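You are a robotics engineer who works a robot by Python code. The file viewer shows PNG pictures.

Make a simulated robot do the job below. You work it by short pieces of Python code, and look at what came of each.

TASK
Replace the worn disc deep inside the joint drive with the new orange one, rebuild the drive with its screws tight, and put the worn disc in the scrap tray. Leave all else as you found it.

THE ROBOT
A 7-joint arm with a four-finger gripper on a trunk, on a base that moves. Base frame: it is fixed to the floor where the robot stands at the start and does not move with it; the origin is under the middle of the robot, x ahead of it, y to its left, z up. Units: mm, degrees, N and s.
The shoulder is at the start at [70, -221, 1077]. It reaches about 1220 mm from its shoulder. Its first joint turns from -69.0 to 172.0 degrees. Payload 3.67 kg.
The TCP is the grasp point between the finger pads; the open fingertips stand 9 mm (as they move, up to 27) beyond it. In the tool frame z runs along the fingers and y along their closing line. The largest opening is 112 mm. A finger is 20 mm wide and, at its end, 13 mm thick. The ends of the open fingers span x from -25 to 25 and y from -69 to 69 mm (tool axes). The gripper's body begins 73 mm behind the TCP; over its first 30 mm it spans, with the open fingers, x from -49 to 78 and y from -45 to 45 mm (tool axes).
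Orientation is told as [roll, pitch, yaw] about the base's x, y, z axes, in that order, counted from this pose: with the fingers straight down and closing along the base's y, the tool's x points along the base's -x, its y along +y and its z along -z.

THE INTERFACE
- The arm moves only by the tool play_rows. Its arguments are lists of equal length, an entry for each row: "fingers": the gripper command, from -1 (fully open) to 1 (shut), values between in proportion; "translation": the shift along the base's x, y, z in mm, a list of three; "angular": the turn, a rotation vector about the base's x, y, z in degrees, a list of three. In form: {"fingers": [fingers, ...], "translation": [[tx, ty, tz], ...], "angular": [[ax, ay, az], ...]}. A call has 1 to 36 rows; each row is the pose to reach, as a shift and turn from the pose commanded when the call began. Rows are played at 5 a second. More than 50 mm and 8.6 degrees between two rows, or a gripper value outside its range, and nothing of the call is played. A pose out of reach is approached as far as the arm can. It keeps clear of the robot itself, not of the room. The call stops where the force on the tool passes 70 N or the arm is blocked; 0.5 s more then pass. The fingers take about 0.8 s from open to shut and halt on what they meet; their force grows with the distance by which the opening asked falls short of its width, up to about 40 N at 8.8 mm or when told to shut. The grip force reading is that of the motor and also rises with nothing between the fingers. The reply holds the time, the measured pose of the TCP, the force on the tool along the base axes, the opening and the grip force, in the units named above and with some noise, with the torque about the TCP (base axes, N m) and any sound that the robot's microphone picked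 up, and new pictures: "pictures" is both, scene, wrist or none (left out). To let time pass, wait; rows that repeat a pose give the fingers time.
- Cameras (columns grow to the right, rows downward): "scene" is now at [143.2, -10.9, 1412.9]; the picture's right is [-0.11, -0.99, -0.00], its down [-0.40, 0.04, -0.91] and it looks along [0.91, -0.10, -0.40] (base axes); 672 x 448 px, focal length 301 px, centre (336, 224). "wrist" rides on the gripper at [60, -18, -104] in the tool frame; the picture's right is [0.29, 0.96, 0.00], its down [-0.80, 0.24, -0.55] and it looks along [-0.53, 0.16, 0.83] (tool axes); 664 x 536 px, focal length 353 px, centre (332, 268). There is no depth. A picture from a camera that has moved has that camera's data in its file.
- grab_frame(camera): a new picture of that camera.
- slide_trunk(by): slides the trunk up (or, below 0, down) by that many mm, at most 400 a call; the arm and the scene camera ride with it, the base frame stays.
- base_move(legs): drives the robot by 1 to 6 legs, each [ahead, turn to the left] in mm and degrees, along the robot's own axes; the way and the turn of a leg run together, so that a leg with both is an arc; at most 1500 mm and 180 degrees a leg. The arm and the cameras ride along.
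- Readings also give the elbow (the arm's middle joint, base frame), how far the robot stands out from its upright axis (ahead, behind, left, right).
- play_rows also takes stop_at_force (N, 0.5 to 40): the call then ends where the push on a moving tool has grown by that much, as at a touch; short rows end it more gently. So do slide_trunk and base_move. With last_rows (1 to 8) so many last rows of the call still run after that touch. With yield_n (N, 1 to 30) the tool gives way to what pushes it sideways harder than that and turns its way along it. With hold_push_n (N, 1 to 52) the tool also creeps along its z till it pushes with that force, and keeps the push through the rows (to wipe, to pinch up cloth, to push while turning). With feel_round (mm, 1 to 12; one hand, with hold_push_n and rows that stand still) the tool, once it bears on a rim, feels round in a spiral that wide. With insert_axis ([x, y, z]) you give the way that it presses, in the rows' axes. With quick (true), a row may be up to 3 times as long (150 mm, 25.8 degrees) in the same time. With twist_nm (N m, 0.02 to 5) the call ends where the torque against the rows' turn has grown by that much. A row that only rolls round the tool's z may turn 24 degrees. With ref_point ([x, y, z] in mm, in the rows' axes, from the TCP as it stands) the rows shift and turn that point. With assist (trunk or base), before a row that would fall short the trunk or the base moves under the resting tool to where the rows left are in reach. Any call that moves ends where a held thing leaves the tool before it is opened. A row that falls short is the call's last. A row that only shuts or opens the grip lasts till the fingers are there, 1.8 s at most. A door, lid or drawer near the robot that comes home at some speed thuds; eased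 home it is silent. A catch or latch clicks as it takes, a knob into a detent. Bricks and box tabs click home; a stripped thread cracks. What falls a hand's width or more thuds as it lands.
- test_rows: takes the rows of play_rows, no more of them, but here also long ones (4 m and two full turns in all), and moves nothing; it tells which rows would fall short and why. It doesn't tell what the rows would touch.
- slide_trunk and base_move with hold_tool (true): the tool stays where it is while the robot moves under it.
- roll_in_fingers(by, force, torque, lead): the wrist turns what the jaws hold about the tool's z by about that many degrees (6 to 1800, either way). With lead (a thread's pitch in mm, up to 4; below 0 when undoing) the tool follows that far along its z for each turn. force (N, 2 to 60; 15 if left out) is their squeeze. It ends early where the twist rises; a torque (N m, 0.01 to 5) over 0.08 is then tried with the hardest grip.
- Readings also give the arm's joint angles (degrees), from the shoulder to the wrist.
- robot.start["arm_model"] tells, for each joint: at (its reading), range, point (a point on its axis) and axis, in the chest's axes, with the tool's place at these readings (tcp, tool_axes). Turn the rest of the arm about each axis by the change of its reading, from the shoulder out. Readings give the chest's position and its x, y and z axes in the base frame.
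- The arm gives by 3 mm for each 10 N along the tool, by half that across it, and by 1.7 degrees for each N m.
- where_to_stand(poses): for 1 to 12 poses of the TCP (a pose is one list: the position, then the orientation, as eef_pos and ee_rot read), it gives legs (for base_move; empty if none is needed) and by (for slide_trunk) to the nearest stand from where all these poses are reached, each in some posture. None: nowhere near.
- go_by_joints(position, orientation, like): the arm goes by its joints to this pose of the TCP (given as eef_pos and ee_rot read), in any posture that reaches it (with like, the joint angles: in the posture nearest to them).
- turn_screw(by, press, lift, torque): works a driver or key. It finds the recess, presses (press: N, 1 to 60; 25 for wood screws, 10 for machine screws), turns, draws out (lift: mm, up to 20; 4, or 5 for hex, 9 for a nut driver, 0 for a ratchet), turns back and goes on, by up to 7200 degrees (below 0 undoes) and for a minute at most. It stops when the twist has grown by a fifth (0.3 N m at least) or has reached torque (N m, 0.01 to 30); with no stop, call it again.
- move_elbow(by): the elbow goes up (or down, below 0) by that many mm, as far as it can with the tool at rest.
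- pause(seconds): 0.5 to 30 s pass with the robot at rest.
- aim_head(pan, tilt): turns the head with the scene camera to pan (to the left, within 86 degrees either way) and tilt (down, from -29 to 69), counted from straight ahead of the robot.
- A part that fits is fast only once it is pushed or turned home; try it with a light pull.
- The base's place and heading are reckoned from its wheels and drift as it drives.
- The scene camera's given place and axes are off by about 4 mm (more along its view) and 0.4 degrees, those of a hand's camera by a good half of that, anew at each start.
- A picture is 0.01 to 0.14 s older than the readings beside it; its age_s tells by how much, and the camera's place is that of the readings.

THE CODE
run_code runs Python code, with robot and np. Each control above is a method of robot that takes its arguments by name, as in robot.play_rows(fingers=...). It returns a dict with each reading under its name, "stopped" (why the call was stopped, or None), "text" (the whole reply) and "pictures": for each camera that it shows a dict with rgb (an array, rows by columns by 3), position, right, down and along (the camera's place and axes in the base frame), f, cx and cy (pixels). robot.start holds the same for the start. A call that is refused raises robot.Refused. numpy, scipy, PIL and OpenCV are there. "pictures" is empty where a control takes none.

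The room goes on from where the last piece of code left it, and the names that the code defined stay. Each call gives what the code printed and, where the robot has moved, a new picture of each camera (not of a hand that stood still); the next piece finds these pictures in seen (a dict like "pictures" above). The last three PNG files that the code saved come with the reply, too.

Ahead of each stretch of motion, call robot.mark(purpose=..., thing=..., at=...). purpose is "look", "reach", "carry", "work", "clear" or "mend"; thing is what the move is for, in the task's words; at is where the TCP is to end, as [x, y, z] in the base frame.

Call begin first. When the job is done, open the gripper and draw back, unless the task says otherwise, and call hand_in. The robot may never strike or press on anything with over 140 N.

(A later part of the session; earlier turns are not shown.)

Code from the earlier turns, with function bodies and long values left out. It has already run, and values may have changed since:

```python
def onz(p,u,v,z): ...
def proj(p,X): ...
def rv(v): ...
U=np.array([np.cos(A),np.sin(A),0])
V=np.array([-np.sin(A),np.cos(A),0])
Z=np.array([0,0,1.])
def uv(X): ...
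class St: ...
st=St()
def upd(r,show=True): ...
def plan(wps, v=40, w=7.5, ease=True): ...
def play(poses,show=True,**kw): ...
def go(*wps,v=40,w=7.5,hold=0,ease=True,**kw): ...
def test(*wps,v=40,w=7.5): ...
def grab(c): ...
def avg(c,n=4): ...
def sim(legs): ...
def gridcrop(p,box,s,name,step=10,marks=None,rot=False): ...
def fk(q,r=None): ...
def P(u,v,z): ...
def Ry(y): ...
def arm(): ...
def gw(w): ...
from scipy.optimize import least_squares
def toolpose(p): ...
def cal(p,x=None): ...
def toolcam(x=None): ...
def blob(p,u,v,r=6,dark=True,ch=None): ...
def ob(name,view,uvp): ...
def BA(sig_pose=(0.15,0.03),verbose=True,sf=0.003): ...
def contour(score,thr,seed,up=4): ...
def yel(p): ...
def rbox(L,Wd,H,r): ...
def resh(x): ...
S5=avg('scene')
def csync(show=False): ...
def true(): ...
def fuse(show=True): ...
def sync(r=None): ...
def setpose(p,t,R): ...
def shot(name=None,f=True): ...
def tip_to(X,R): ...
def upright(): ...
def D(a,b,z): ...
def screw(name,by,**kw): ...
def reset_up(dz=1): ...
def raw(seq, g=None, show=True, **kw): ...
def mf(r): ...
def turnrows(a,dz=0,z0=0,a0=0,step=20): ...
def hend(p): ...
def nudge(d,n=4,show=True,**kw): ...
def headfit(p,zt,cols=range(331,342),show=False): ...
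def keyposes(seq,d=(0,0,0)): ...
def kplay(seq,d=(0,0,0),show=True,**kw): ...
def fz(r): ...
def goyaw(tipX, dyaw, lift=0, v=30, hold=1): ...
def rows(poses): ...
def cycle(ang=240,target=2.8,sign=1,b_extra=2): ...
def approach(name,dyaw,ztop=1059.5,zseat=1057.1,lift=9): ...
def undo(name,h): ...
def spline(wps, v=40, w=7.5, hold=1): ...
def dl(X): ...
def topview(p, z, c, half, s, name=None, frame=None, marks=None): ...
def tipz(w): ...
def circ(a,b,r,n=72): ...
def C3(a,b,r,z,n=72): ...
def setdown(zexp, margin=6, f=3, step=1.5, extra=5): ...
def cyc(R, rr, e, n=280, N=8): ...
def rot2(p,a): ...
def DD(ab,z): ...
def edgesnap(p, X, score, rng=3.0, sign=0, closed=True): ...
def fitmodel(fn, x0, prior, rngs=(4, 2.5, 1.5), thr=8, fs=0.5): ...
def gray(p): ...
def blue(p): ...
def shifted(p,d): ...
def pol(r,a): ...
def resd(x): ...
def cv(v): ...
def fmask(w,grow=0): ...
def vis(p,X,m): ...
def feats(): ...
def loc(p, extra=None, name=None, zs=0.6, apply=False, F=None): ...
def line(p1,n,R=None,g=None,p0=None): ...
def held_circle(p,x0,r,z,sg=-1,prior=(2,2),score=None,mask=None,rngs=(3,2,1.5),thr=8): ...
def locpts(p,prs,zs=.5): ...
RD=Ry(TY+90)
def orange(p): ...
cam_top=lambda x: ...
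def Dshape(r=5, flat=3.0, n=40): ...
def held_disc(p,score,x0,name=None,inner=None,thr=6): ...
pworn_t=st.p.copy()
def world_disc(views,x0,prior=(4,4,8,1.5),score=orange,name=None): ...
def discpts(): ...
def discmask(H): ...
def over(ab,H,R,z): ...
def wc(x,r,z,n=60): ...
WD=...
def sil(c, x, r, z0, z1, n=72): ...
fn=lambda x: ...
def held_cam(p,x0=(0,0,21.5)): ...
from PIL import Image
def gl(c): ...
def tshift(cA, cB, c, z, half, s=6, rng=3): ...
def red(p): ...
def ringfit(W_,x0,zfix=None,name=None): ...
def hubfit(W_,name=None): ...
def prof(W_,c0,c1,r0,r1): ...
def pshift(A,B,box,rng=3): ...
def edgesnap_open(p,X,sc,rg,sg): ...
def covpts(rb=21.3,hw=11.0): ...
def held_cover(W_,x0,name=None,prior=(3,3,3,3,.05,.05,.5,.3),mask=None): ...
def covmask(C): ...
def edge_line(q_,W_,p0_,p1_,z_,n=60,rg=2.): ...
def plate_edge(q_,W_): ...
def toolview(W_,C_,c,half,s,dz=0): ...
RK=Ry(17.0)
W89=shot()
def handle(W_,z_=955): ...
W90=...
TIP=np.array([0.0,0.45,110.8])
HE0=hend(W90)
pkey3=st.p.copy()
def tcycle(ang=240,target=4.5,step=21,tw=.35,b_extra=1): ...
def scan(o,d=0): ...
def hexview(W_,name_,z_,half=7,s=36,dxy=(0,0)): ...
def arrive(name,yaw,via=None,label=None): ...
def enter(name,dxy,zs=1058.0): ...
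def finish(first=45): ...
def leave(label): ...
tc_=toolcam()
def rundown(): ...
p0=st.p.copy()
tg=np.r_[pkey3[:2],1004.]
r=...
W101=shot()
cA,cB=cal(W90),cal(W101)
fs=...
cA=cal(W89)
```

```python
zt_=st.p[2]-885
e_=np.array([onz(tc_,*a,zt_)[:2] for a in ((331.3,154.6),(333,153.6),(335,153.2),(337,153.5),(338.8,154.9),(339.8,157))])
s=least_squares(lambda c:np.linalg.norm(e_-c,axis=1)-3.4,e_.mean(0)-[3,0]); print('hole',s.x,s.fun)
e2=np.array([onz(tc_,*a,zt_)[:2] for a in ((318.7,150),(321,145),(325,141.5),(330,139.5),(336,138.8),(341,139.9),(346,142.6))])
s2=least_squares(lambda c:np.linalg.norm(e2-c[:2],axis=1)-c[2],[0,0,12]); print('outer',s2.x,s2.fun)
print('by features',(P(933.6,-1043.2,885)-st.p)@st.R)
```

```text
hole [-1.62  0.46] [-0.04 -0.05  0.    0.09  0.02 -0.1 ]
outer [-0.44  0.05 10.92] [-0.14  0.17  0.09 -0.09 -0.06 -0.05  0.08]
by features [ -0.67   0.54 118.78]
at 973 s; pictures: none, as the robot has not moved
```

```python
tipS=st.p+st.R@(TIP+[-.8,0,0])
tg=tip_to(tipS,RK)
zs=[1000,997,995,993,991,988,984,979,974,969,964,960,957,955,953.5,952,950.8,949.6,948.4]
r=play([(np.r_[tg[:2],z_],RK,1.0) for z_ in zs],stop_at_force=4)
if r['stopped']: st.p=np.r_[tg[:2],st.p[2]]; st.R=RK
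print(uv(st.p))
```

```text
t 977.5 pos [1192.3, -733.9, 949.1] rot [-0.2, 0.1, 17.3] F [0.8, 1.0, -0.4] M [0.11, -0.08, -0.04] w 15.5 gf 39.5 stop stopped in row 19: the force on the tool changed by as much as was asked; the commanded pose now lies on the row's line, as far along as the tool got
    joints allow a turn about the tool's z of: [160.0, -180.0] | stopped in row 19: the force on the tool changed by as much as was asked; the commanded pose now lies on the row's line, as far along as the tool got
[  933.7  -1043.7    949.26]
at 977 s; pictures: scene, wrist
```

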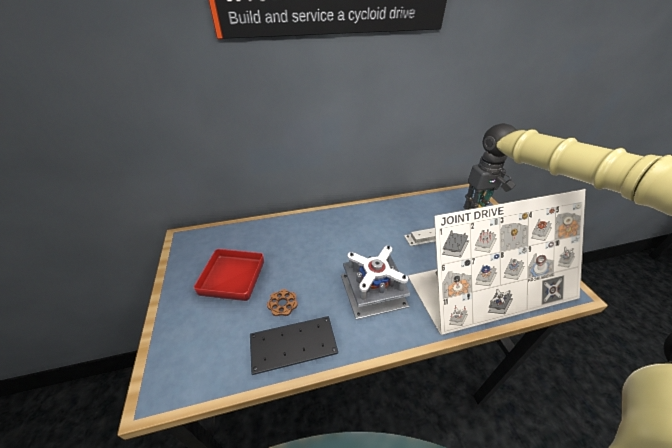

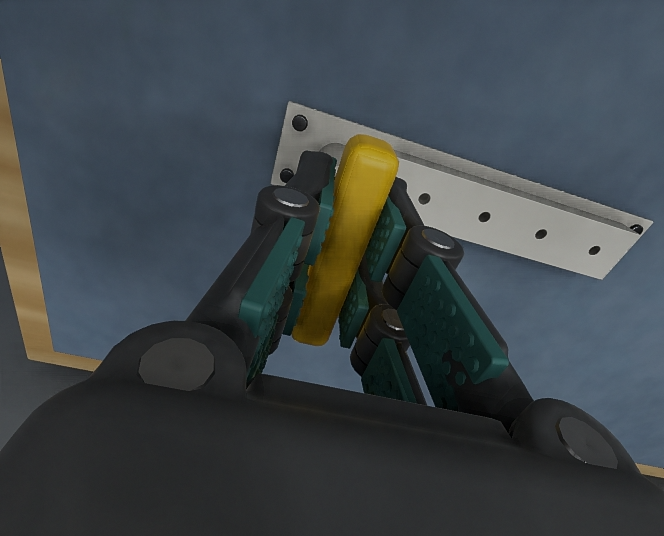

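```python
p0=st.p.copy()
robot.mark(purpose='clear',thing='hex key',at=(p0+Z*55).tolist())
r=play([(p0,RK,gw(30))]*2+[(p0+Z*10,RK,gw(30)),(p0+Z*30,RK,gw(30)),(p0+Z*50,RK,gw(30))],show=False)
W102=shot(f=False)
robot.mark(purpose='reach',thing='worn disc',at=pworn_t.tolist())
tg=np.r_[pworn_t[:2],897.]
r=play(spline([(P(928,-1005,1050),Ry(24),None),(P(900,-770,1080),Ry(55),gw(50)),(P(840,-540,1025),Ry(88),gw(78)),(P(795,-412,940),Ry(104),gw(88)),(tg,RD,gw(90))],v=[32,45,45,40,24],hold=2))
W103=shot(); HPH=180/7
WD2=world_disc([(cal(W103),W103,fmask(90,1))],WD,prior=(4,4,5,1),name='a.png')
Image.fromarray(W102['rgb']).save('b.png')
```

```text
t 983.9 pos [871.0, -157.3, 897.2] rot [0.2, 0.2, 107.0] F [0.2, -0.1, -0.1] M [0.01, 0.02, 0.0] w 89.3 gf 0.1 stop None
    mean force: [0.35, -0.4, -0.37] | joints allow a turn about the tool's z of: [180.0, -160.0]
  innov [0.07 0.09 0.2 ] [-0.28 -1.26  1.23] [-0.28  0.15  0.14] -> est [ 789.6  -400.2   897.64] [  0.19   0.18 107.02]
disc [ 789.91 -403.32  847.54] lobe angle 106.96659271928611 (386, 0.19265663164865396)
at 984 s; pictures: scene, wrist, a.png, b.png
```

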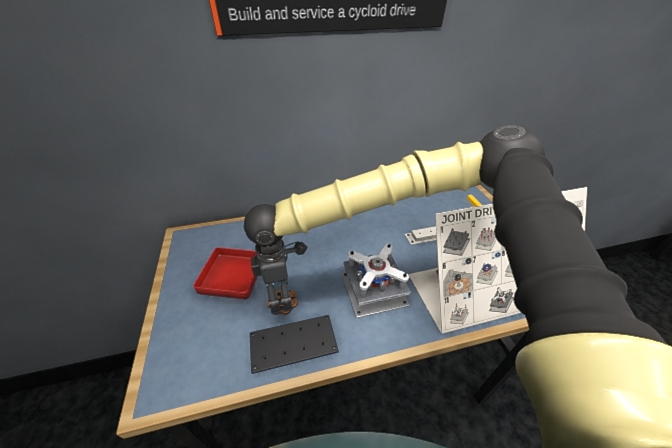

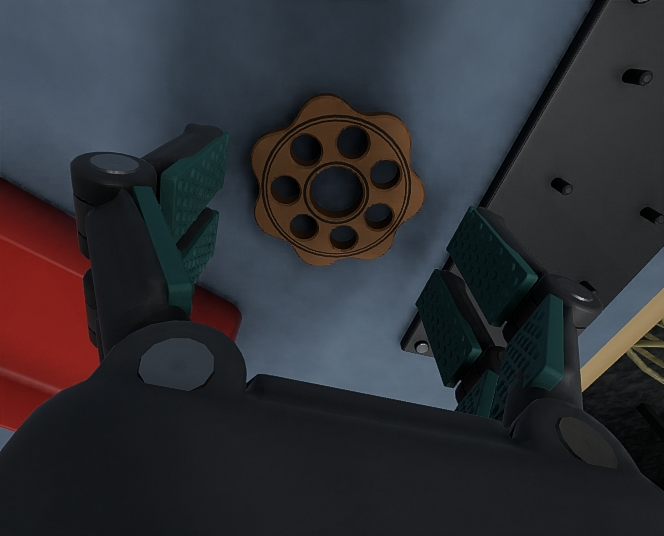

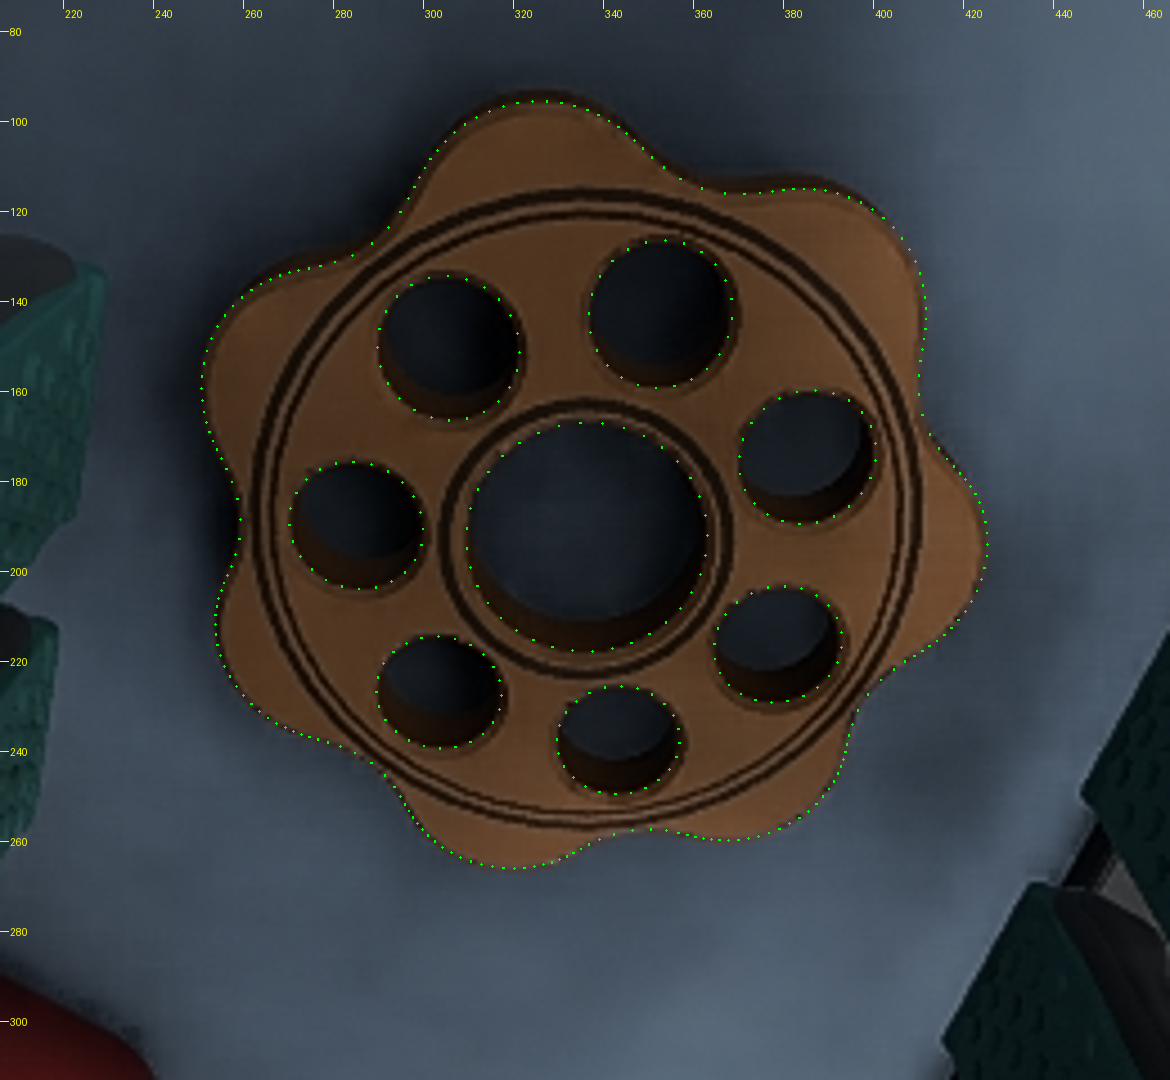

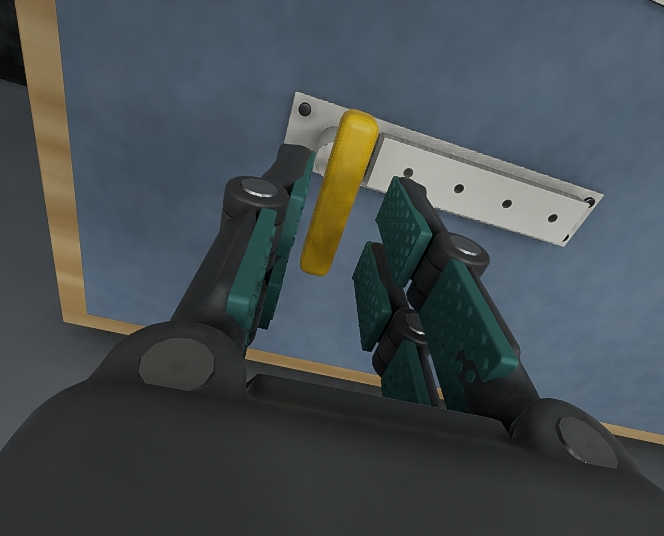

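```python
tg=np.r_[WD2[:2],863.3]-(RD@np.array([3.4,0.2,0]))*[1,1,0]; print(uv(tg))
r=play(spline([(np.r_[tg[:2],879],RD,None),(tg,RD,gw(89))],v=[14,9],hold=1),stop_at_force=6,show=False); print(r['stopped'])
if not r['stopped']:
    r=play([(tg,RD,gw(69))]*3)
    if 78<r['width']<84:
        robot.mark(purpose='carry',thing='worn disc',at=P(917,-266,866).tolist())
        r=play(spline([(tg+Z*30,None,None),(P(815,-372,925),Ry(103),None),(P(895,-288,928),Ry(93),None),(P(917,-266,912),Ry(90),None)],v=[20,28,35,20],hold=2))
        W104=shot(); c_=cal(W104)
        gridcrop(W104,(0,0,664,536),2.2,'a.png',40,marks=[proj(c_,P(a,b,872)) for a,b in ((956,-363),(824,-325),(873,-170),(1015,-215))])
```

```text
[ 790.1  -399.92  863.3 ]
None
t 986.8 pos [869.1, -157.0, 864.8] rot [-0.2, -0.1, 107.0] F [-0.8, 0.5, 0.0] M [-0.03, -0.02, -0.02] w 80.5 gf 39.9 stop None
    mean force: [-0.31, -0.33, 0.26] | joints allow a turn about the tool's z of: [180.0, -160.0]
t 989.6 pos [954.1, 8.2, 911.9] rot [-0.2, -0.1, 90.4] F [-0.8, 0.4, -1.2] M [0.01, 0.06, 0.01] w 80.5 gf 40.0 stop None
    mean force: [-0.01, -0.04, -0.59] | joints allow a turn about the tool's z of: [170.0, -170.0]
  innov [-0.32  1.28 -0.1 ] [-0.1  -0.08  0.68] [ 0.13 -0.24  0.39] -> est [ 916.88 -265.65  912.17] [-0.12 -0.06 90.2 ]
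at 990 s; pictures: scene, wrist, a.png
```

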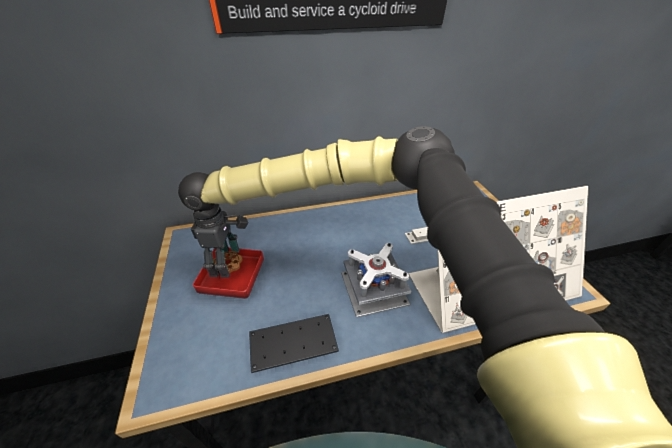

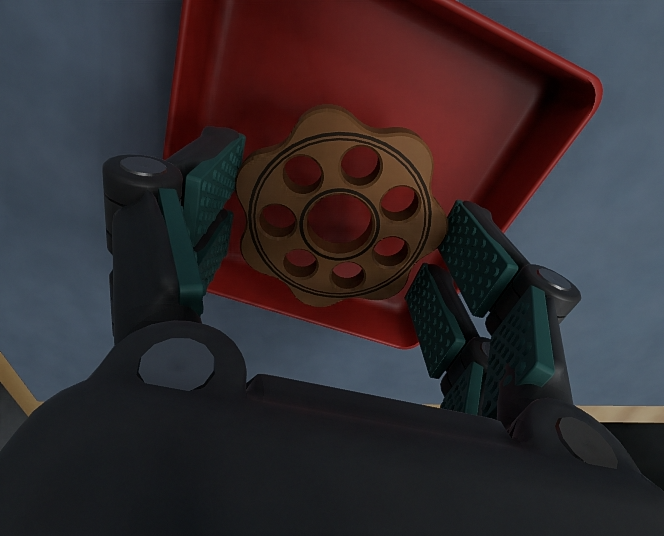

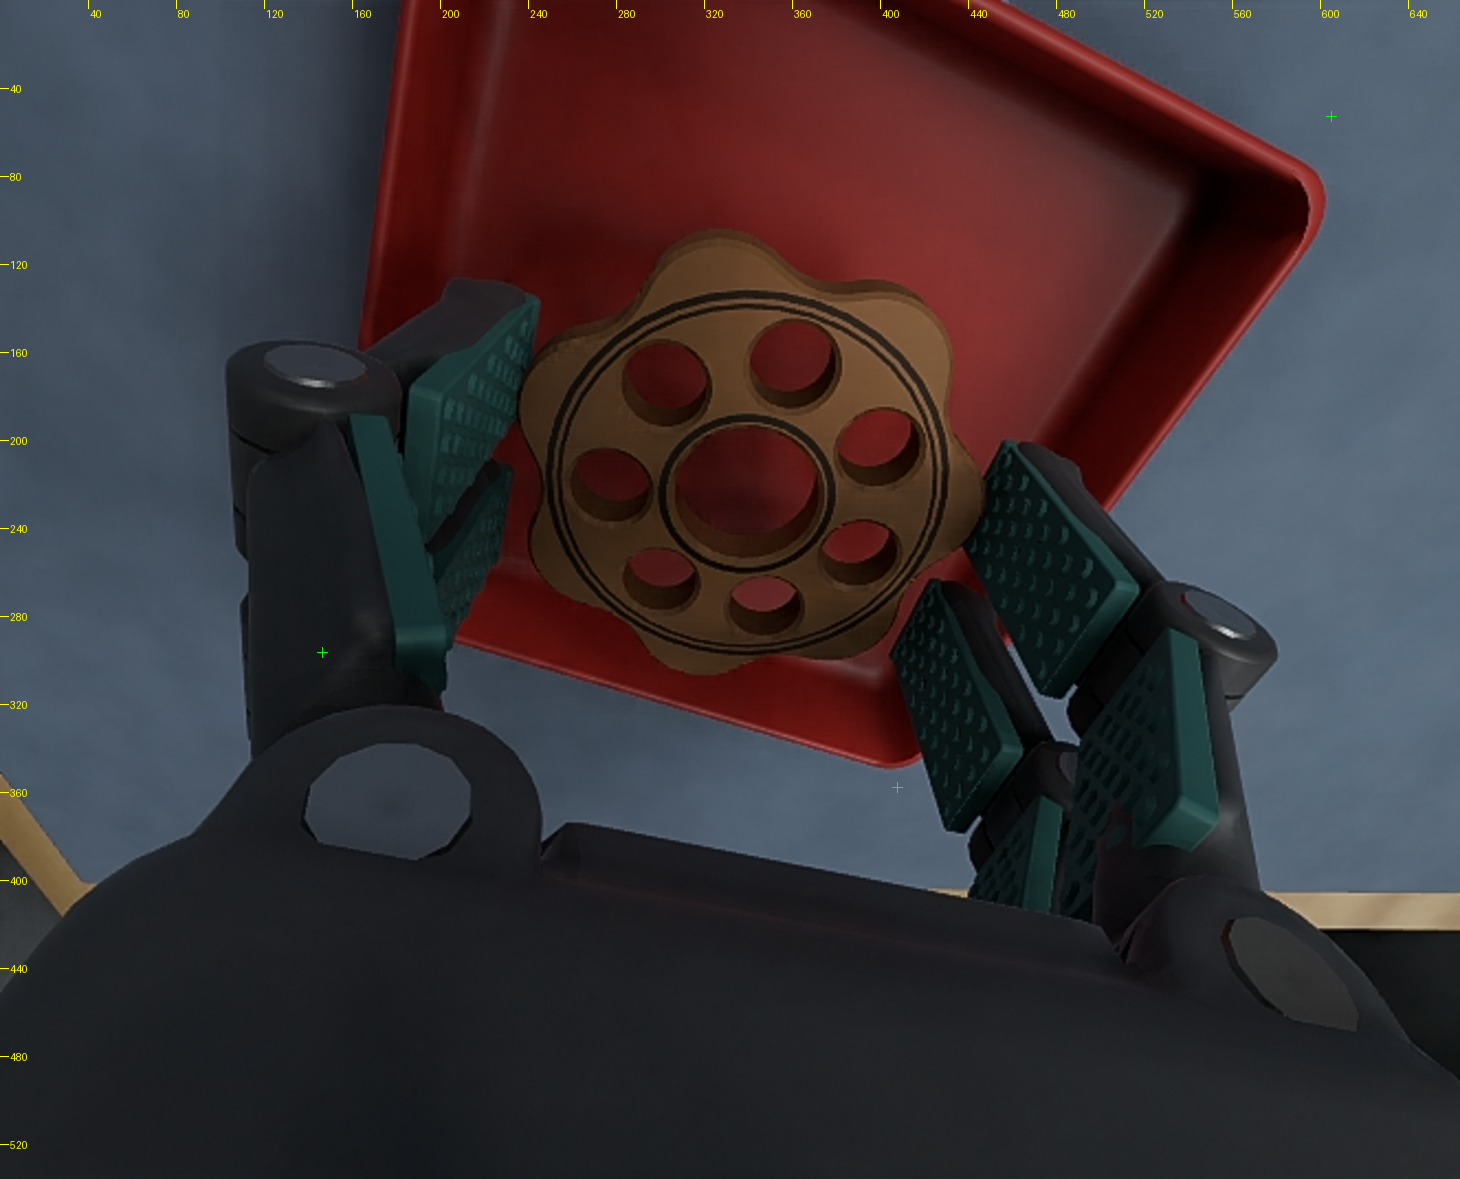

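```python
for nm,pts_,z_ in (('rim',[(183,0),(164,155),(600,105),(503,230),(207,290),(400,348),(460,0),(590,71)],40),('floor',[(228,20),(210,120),(538,100),(478,205),(235,255),(395,305),(370,10),(535,92)],72)):
    print(nm,[tuple(np.round(onz(tc_,*a,z_)[:2])) for a in pts_])
```

```text
rim [(np.float64(56.0), np.float64(-69.0)), (np.float64(2.0), np.float64(-73.0)), (np.float64(69.0), np.float64(82.0)), (np.float64(12.0), np.float64(76.0)), (np.float64(-62.0), np.float64(-50.0)), (np.float64(-73.0), np.float64(61.0)), (np.float64(82.0), np.float64(17.0)), (np.float64(77.0), np.float64(71.0))]
floor [(np.float64(53.0), np.float64(-62.0)), (np.float64(12.0), np.float64(-65.0)), (np.float64(64.0), np.float64(77.0)), (np.float64(10.0), np.float64(77.0)), (np.float64(-59.0), np.float64(-43.0)), (np.float64(-67.0), np.float64(61.0)), (np.float64(73.0), np.float64(-8.0)), (np.float64(66.0), np.float64(73.0))]
at 990 s; pictures: none, as the robot has not moved
```

```python
tg=st.p+st.R@np.array([3,5,0]); tg[2]=874
r=play(spline([(np.r_[tg[:2],893],None,None),(tg,None,None)],v=[14,10],hold=0),stop_at_force=4,show=False); print(r['stopped'])
if not r['stopped']: r=setdown(864,f=3,step=1.6,extra=3)
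```

```text
None
touch [ 911.23 -267.12  867.17] F [0.3, 0.5, 0.5] w 80.5
at 994 s; pictures: scene, wrist
```

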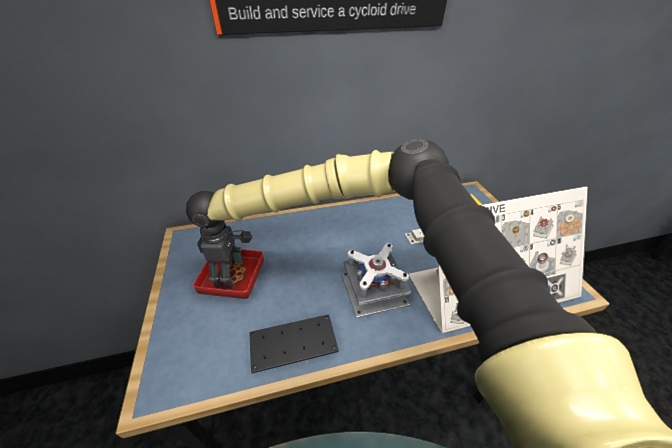

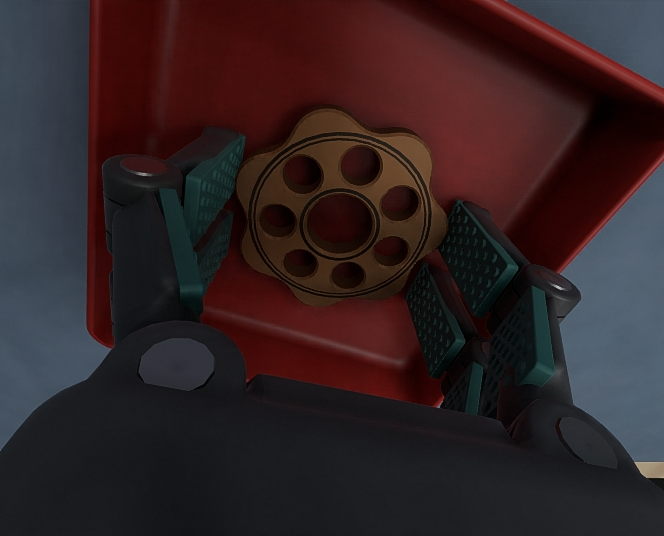

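```python
p0=st.p.copy(); pe_=P(830,-390,1090)
robot.mark(purpose='clear',thing='worn disc',at=pe_.tolist())
ps=[(p0,st.R,gw(88))]*2; g0_=st.g; st.g=gw(88)
ps+=spline([(p0+Z*25,None,None),(p0+Z*62,None,None),(pe_,None,-1)],v=[16,28,40],hold=2)
r=play(ps); arm()
Sf=avg('scene'); Wf=avg('wrist')
gridcrop(Sf,(130,170,630,420),3.6,'a.png',50)
gridcrop(Sf,(335,230,425,325),14,'b.png',10)
try: gridcrop(S5,(130,170,630,420),3.6,'c.png',50)
except Exception as e: print(e)
```

```text
t 997.1 pos [906.0, -135.9, 1089.6] rot [-0.4, -0.4, 90.2] F [-0.2, -0.1, 0.3] M [0.02, 0.02, 0.06] w 109.4 gf 0.0 stop None
    mean force: [0.21, -0.16, -0.04] | joints allow a turn about the tool's z of: [170.0, -180.0]
q [105.9, 29.1, 80.8, 109.2, -77.8, -84.1, 4.7] elbow [ 694.19 -851.13 1351.61] wrist [ 826.66 -389.97 1311.73] forearm-card 244 tcp uv [ 829.42 -389.07 1089.6 ]
at 997 s; pictures: scene, wrist, a.png, b.png, c.png
```

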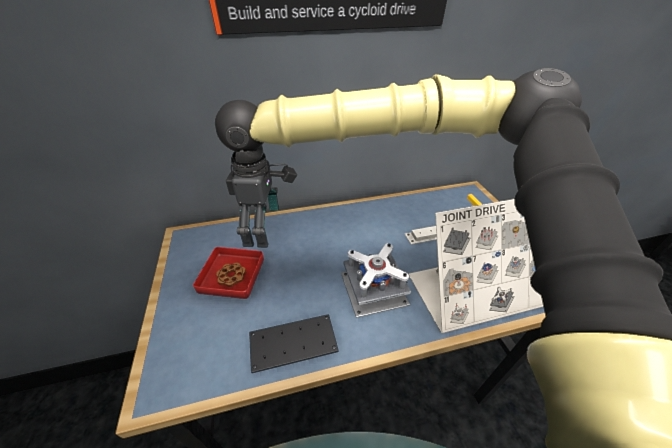

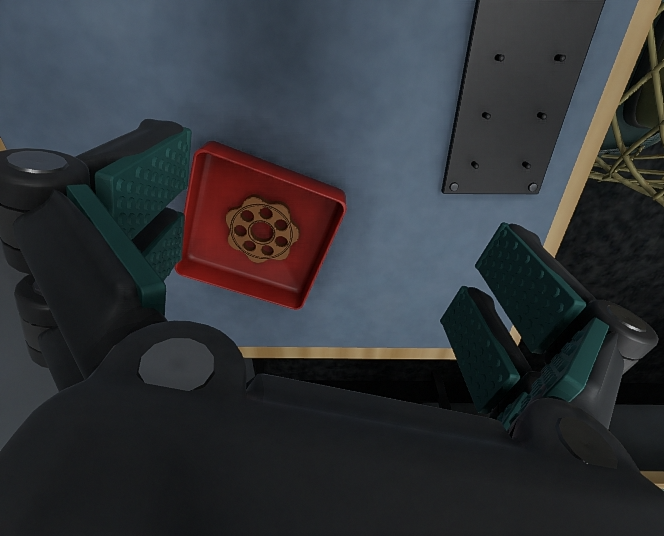

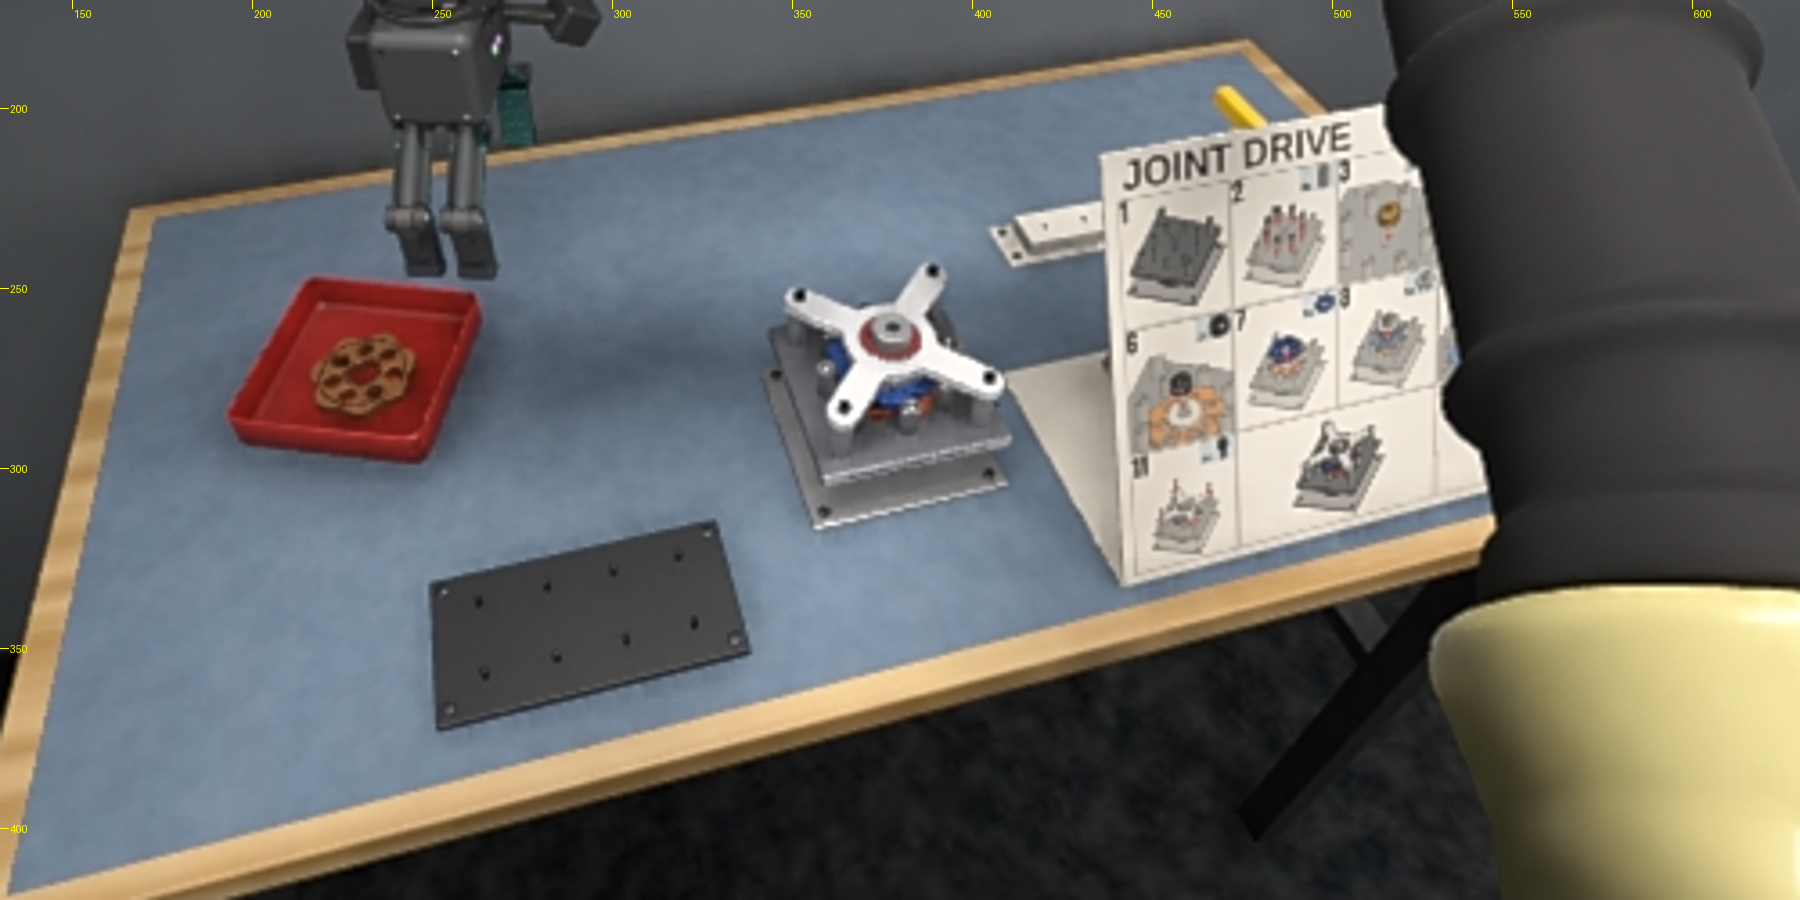

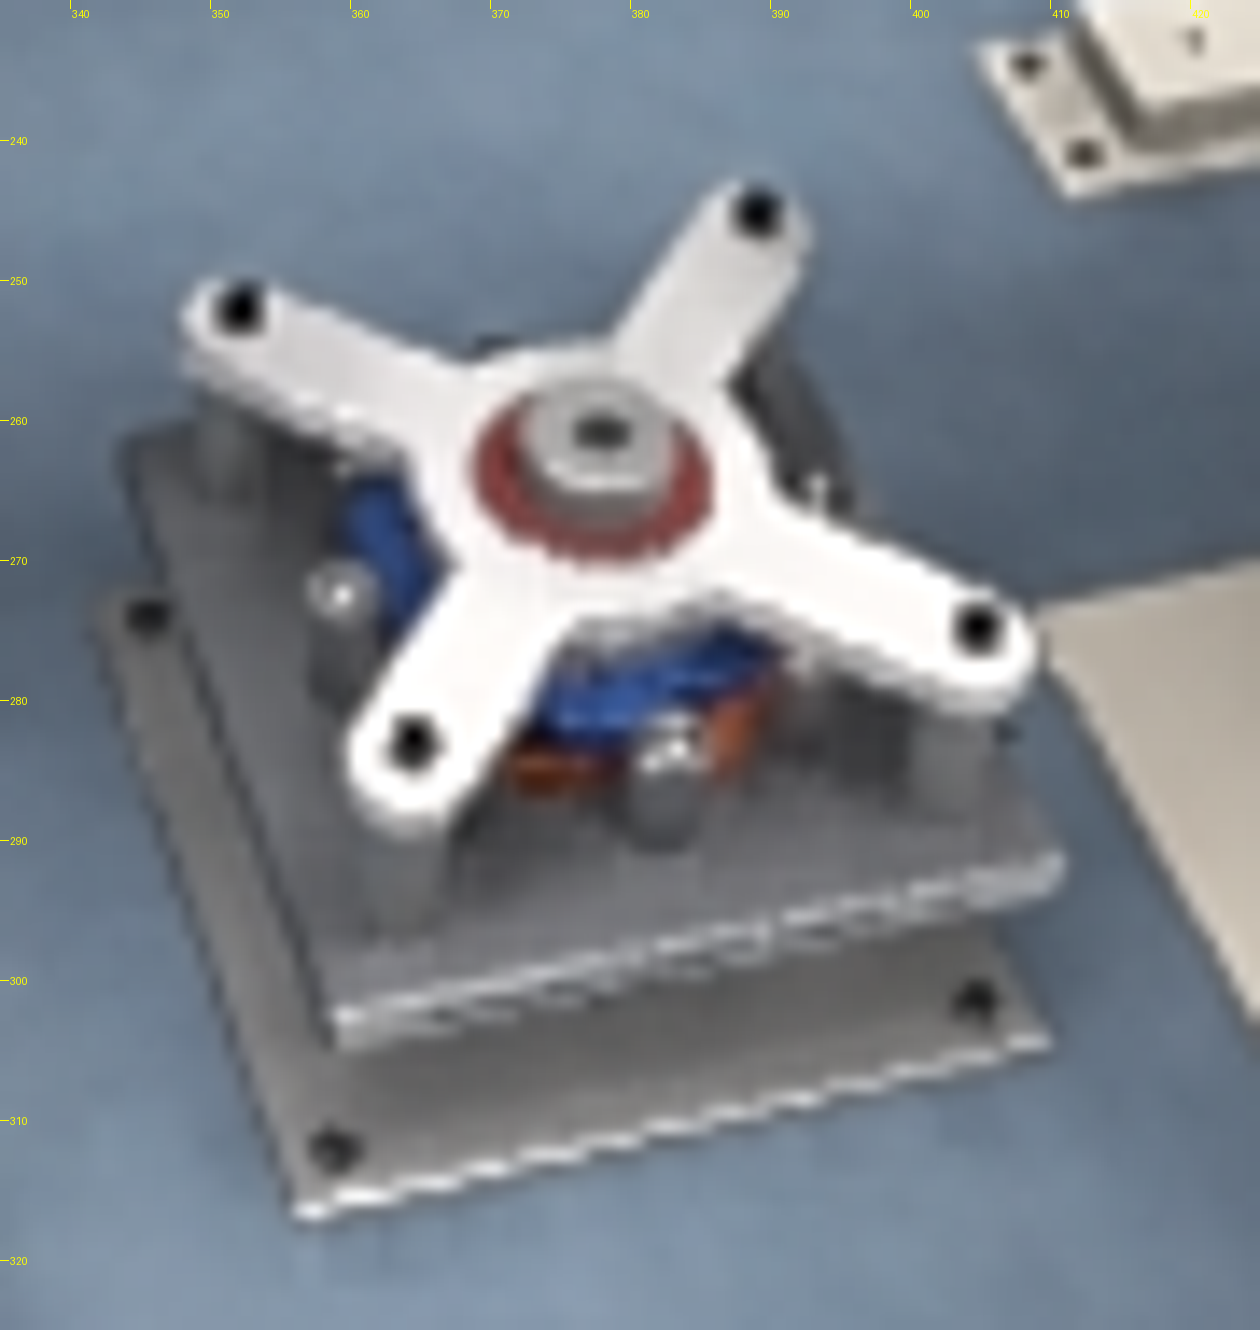

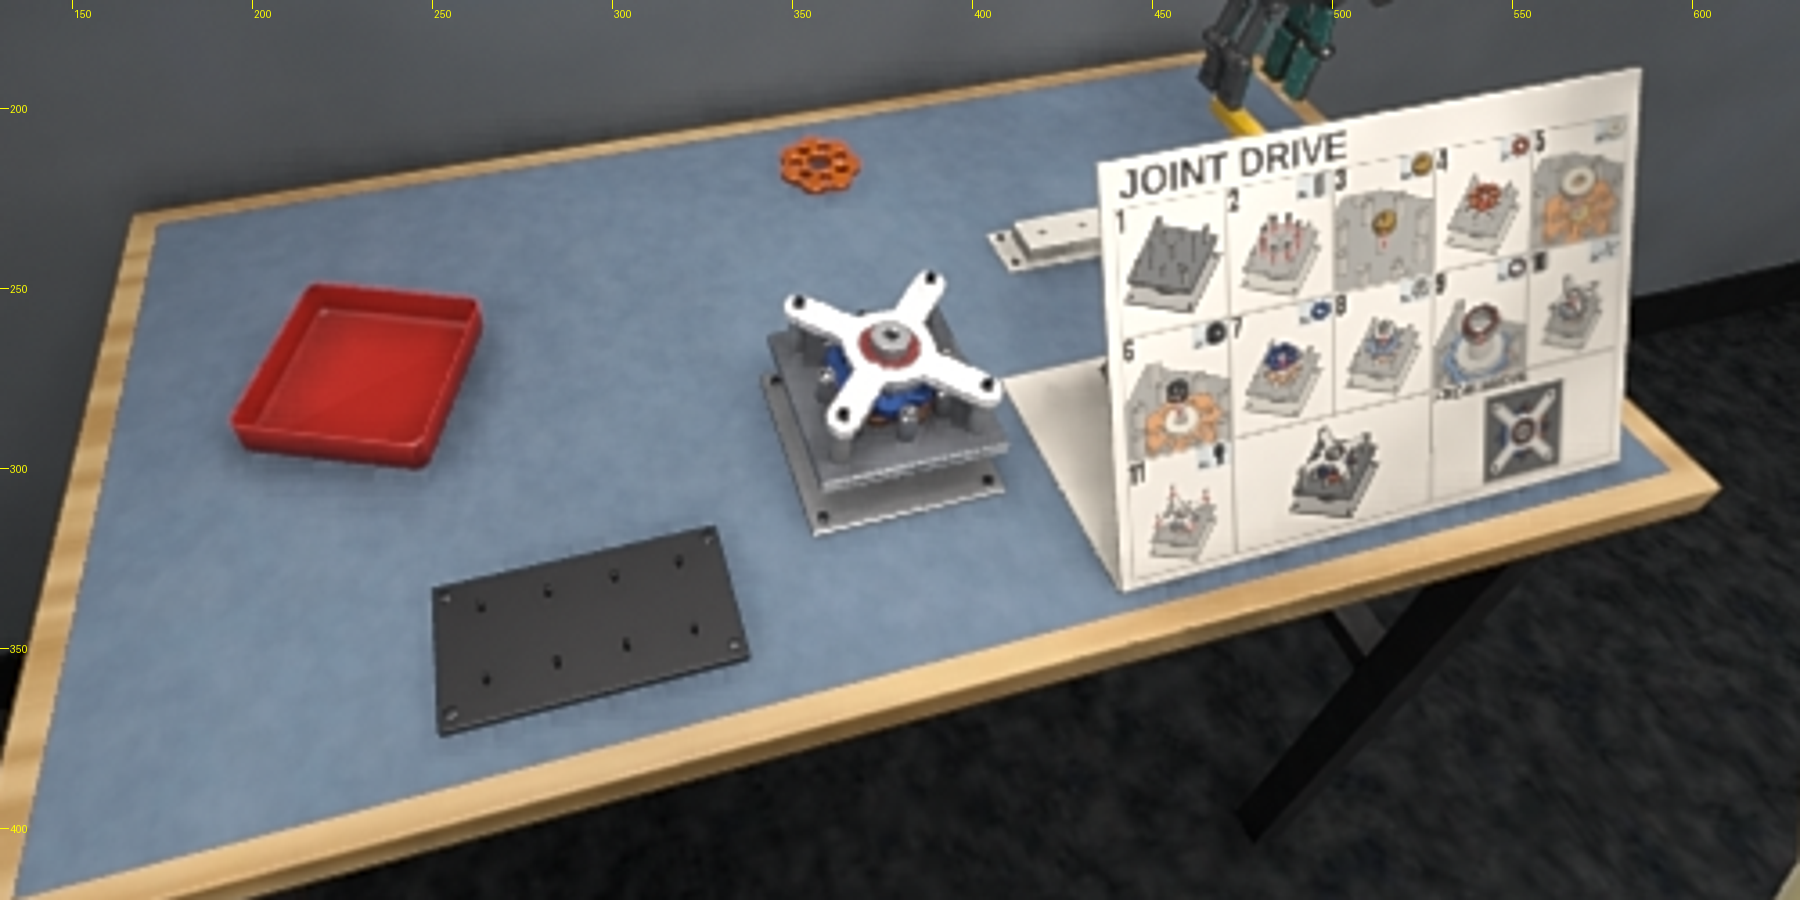

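Request:
hand_in()

```text
Handed in.
```

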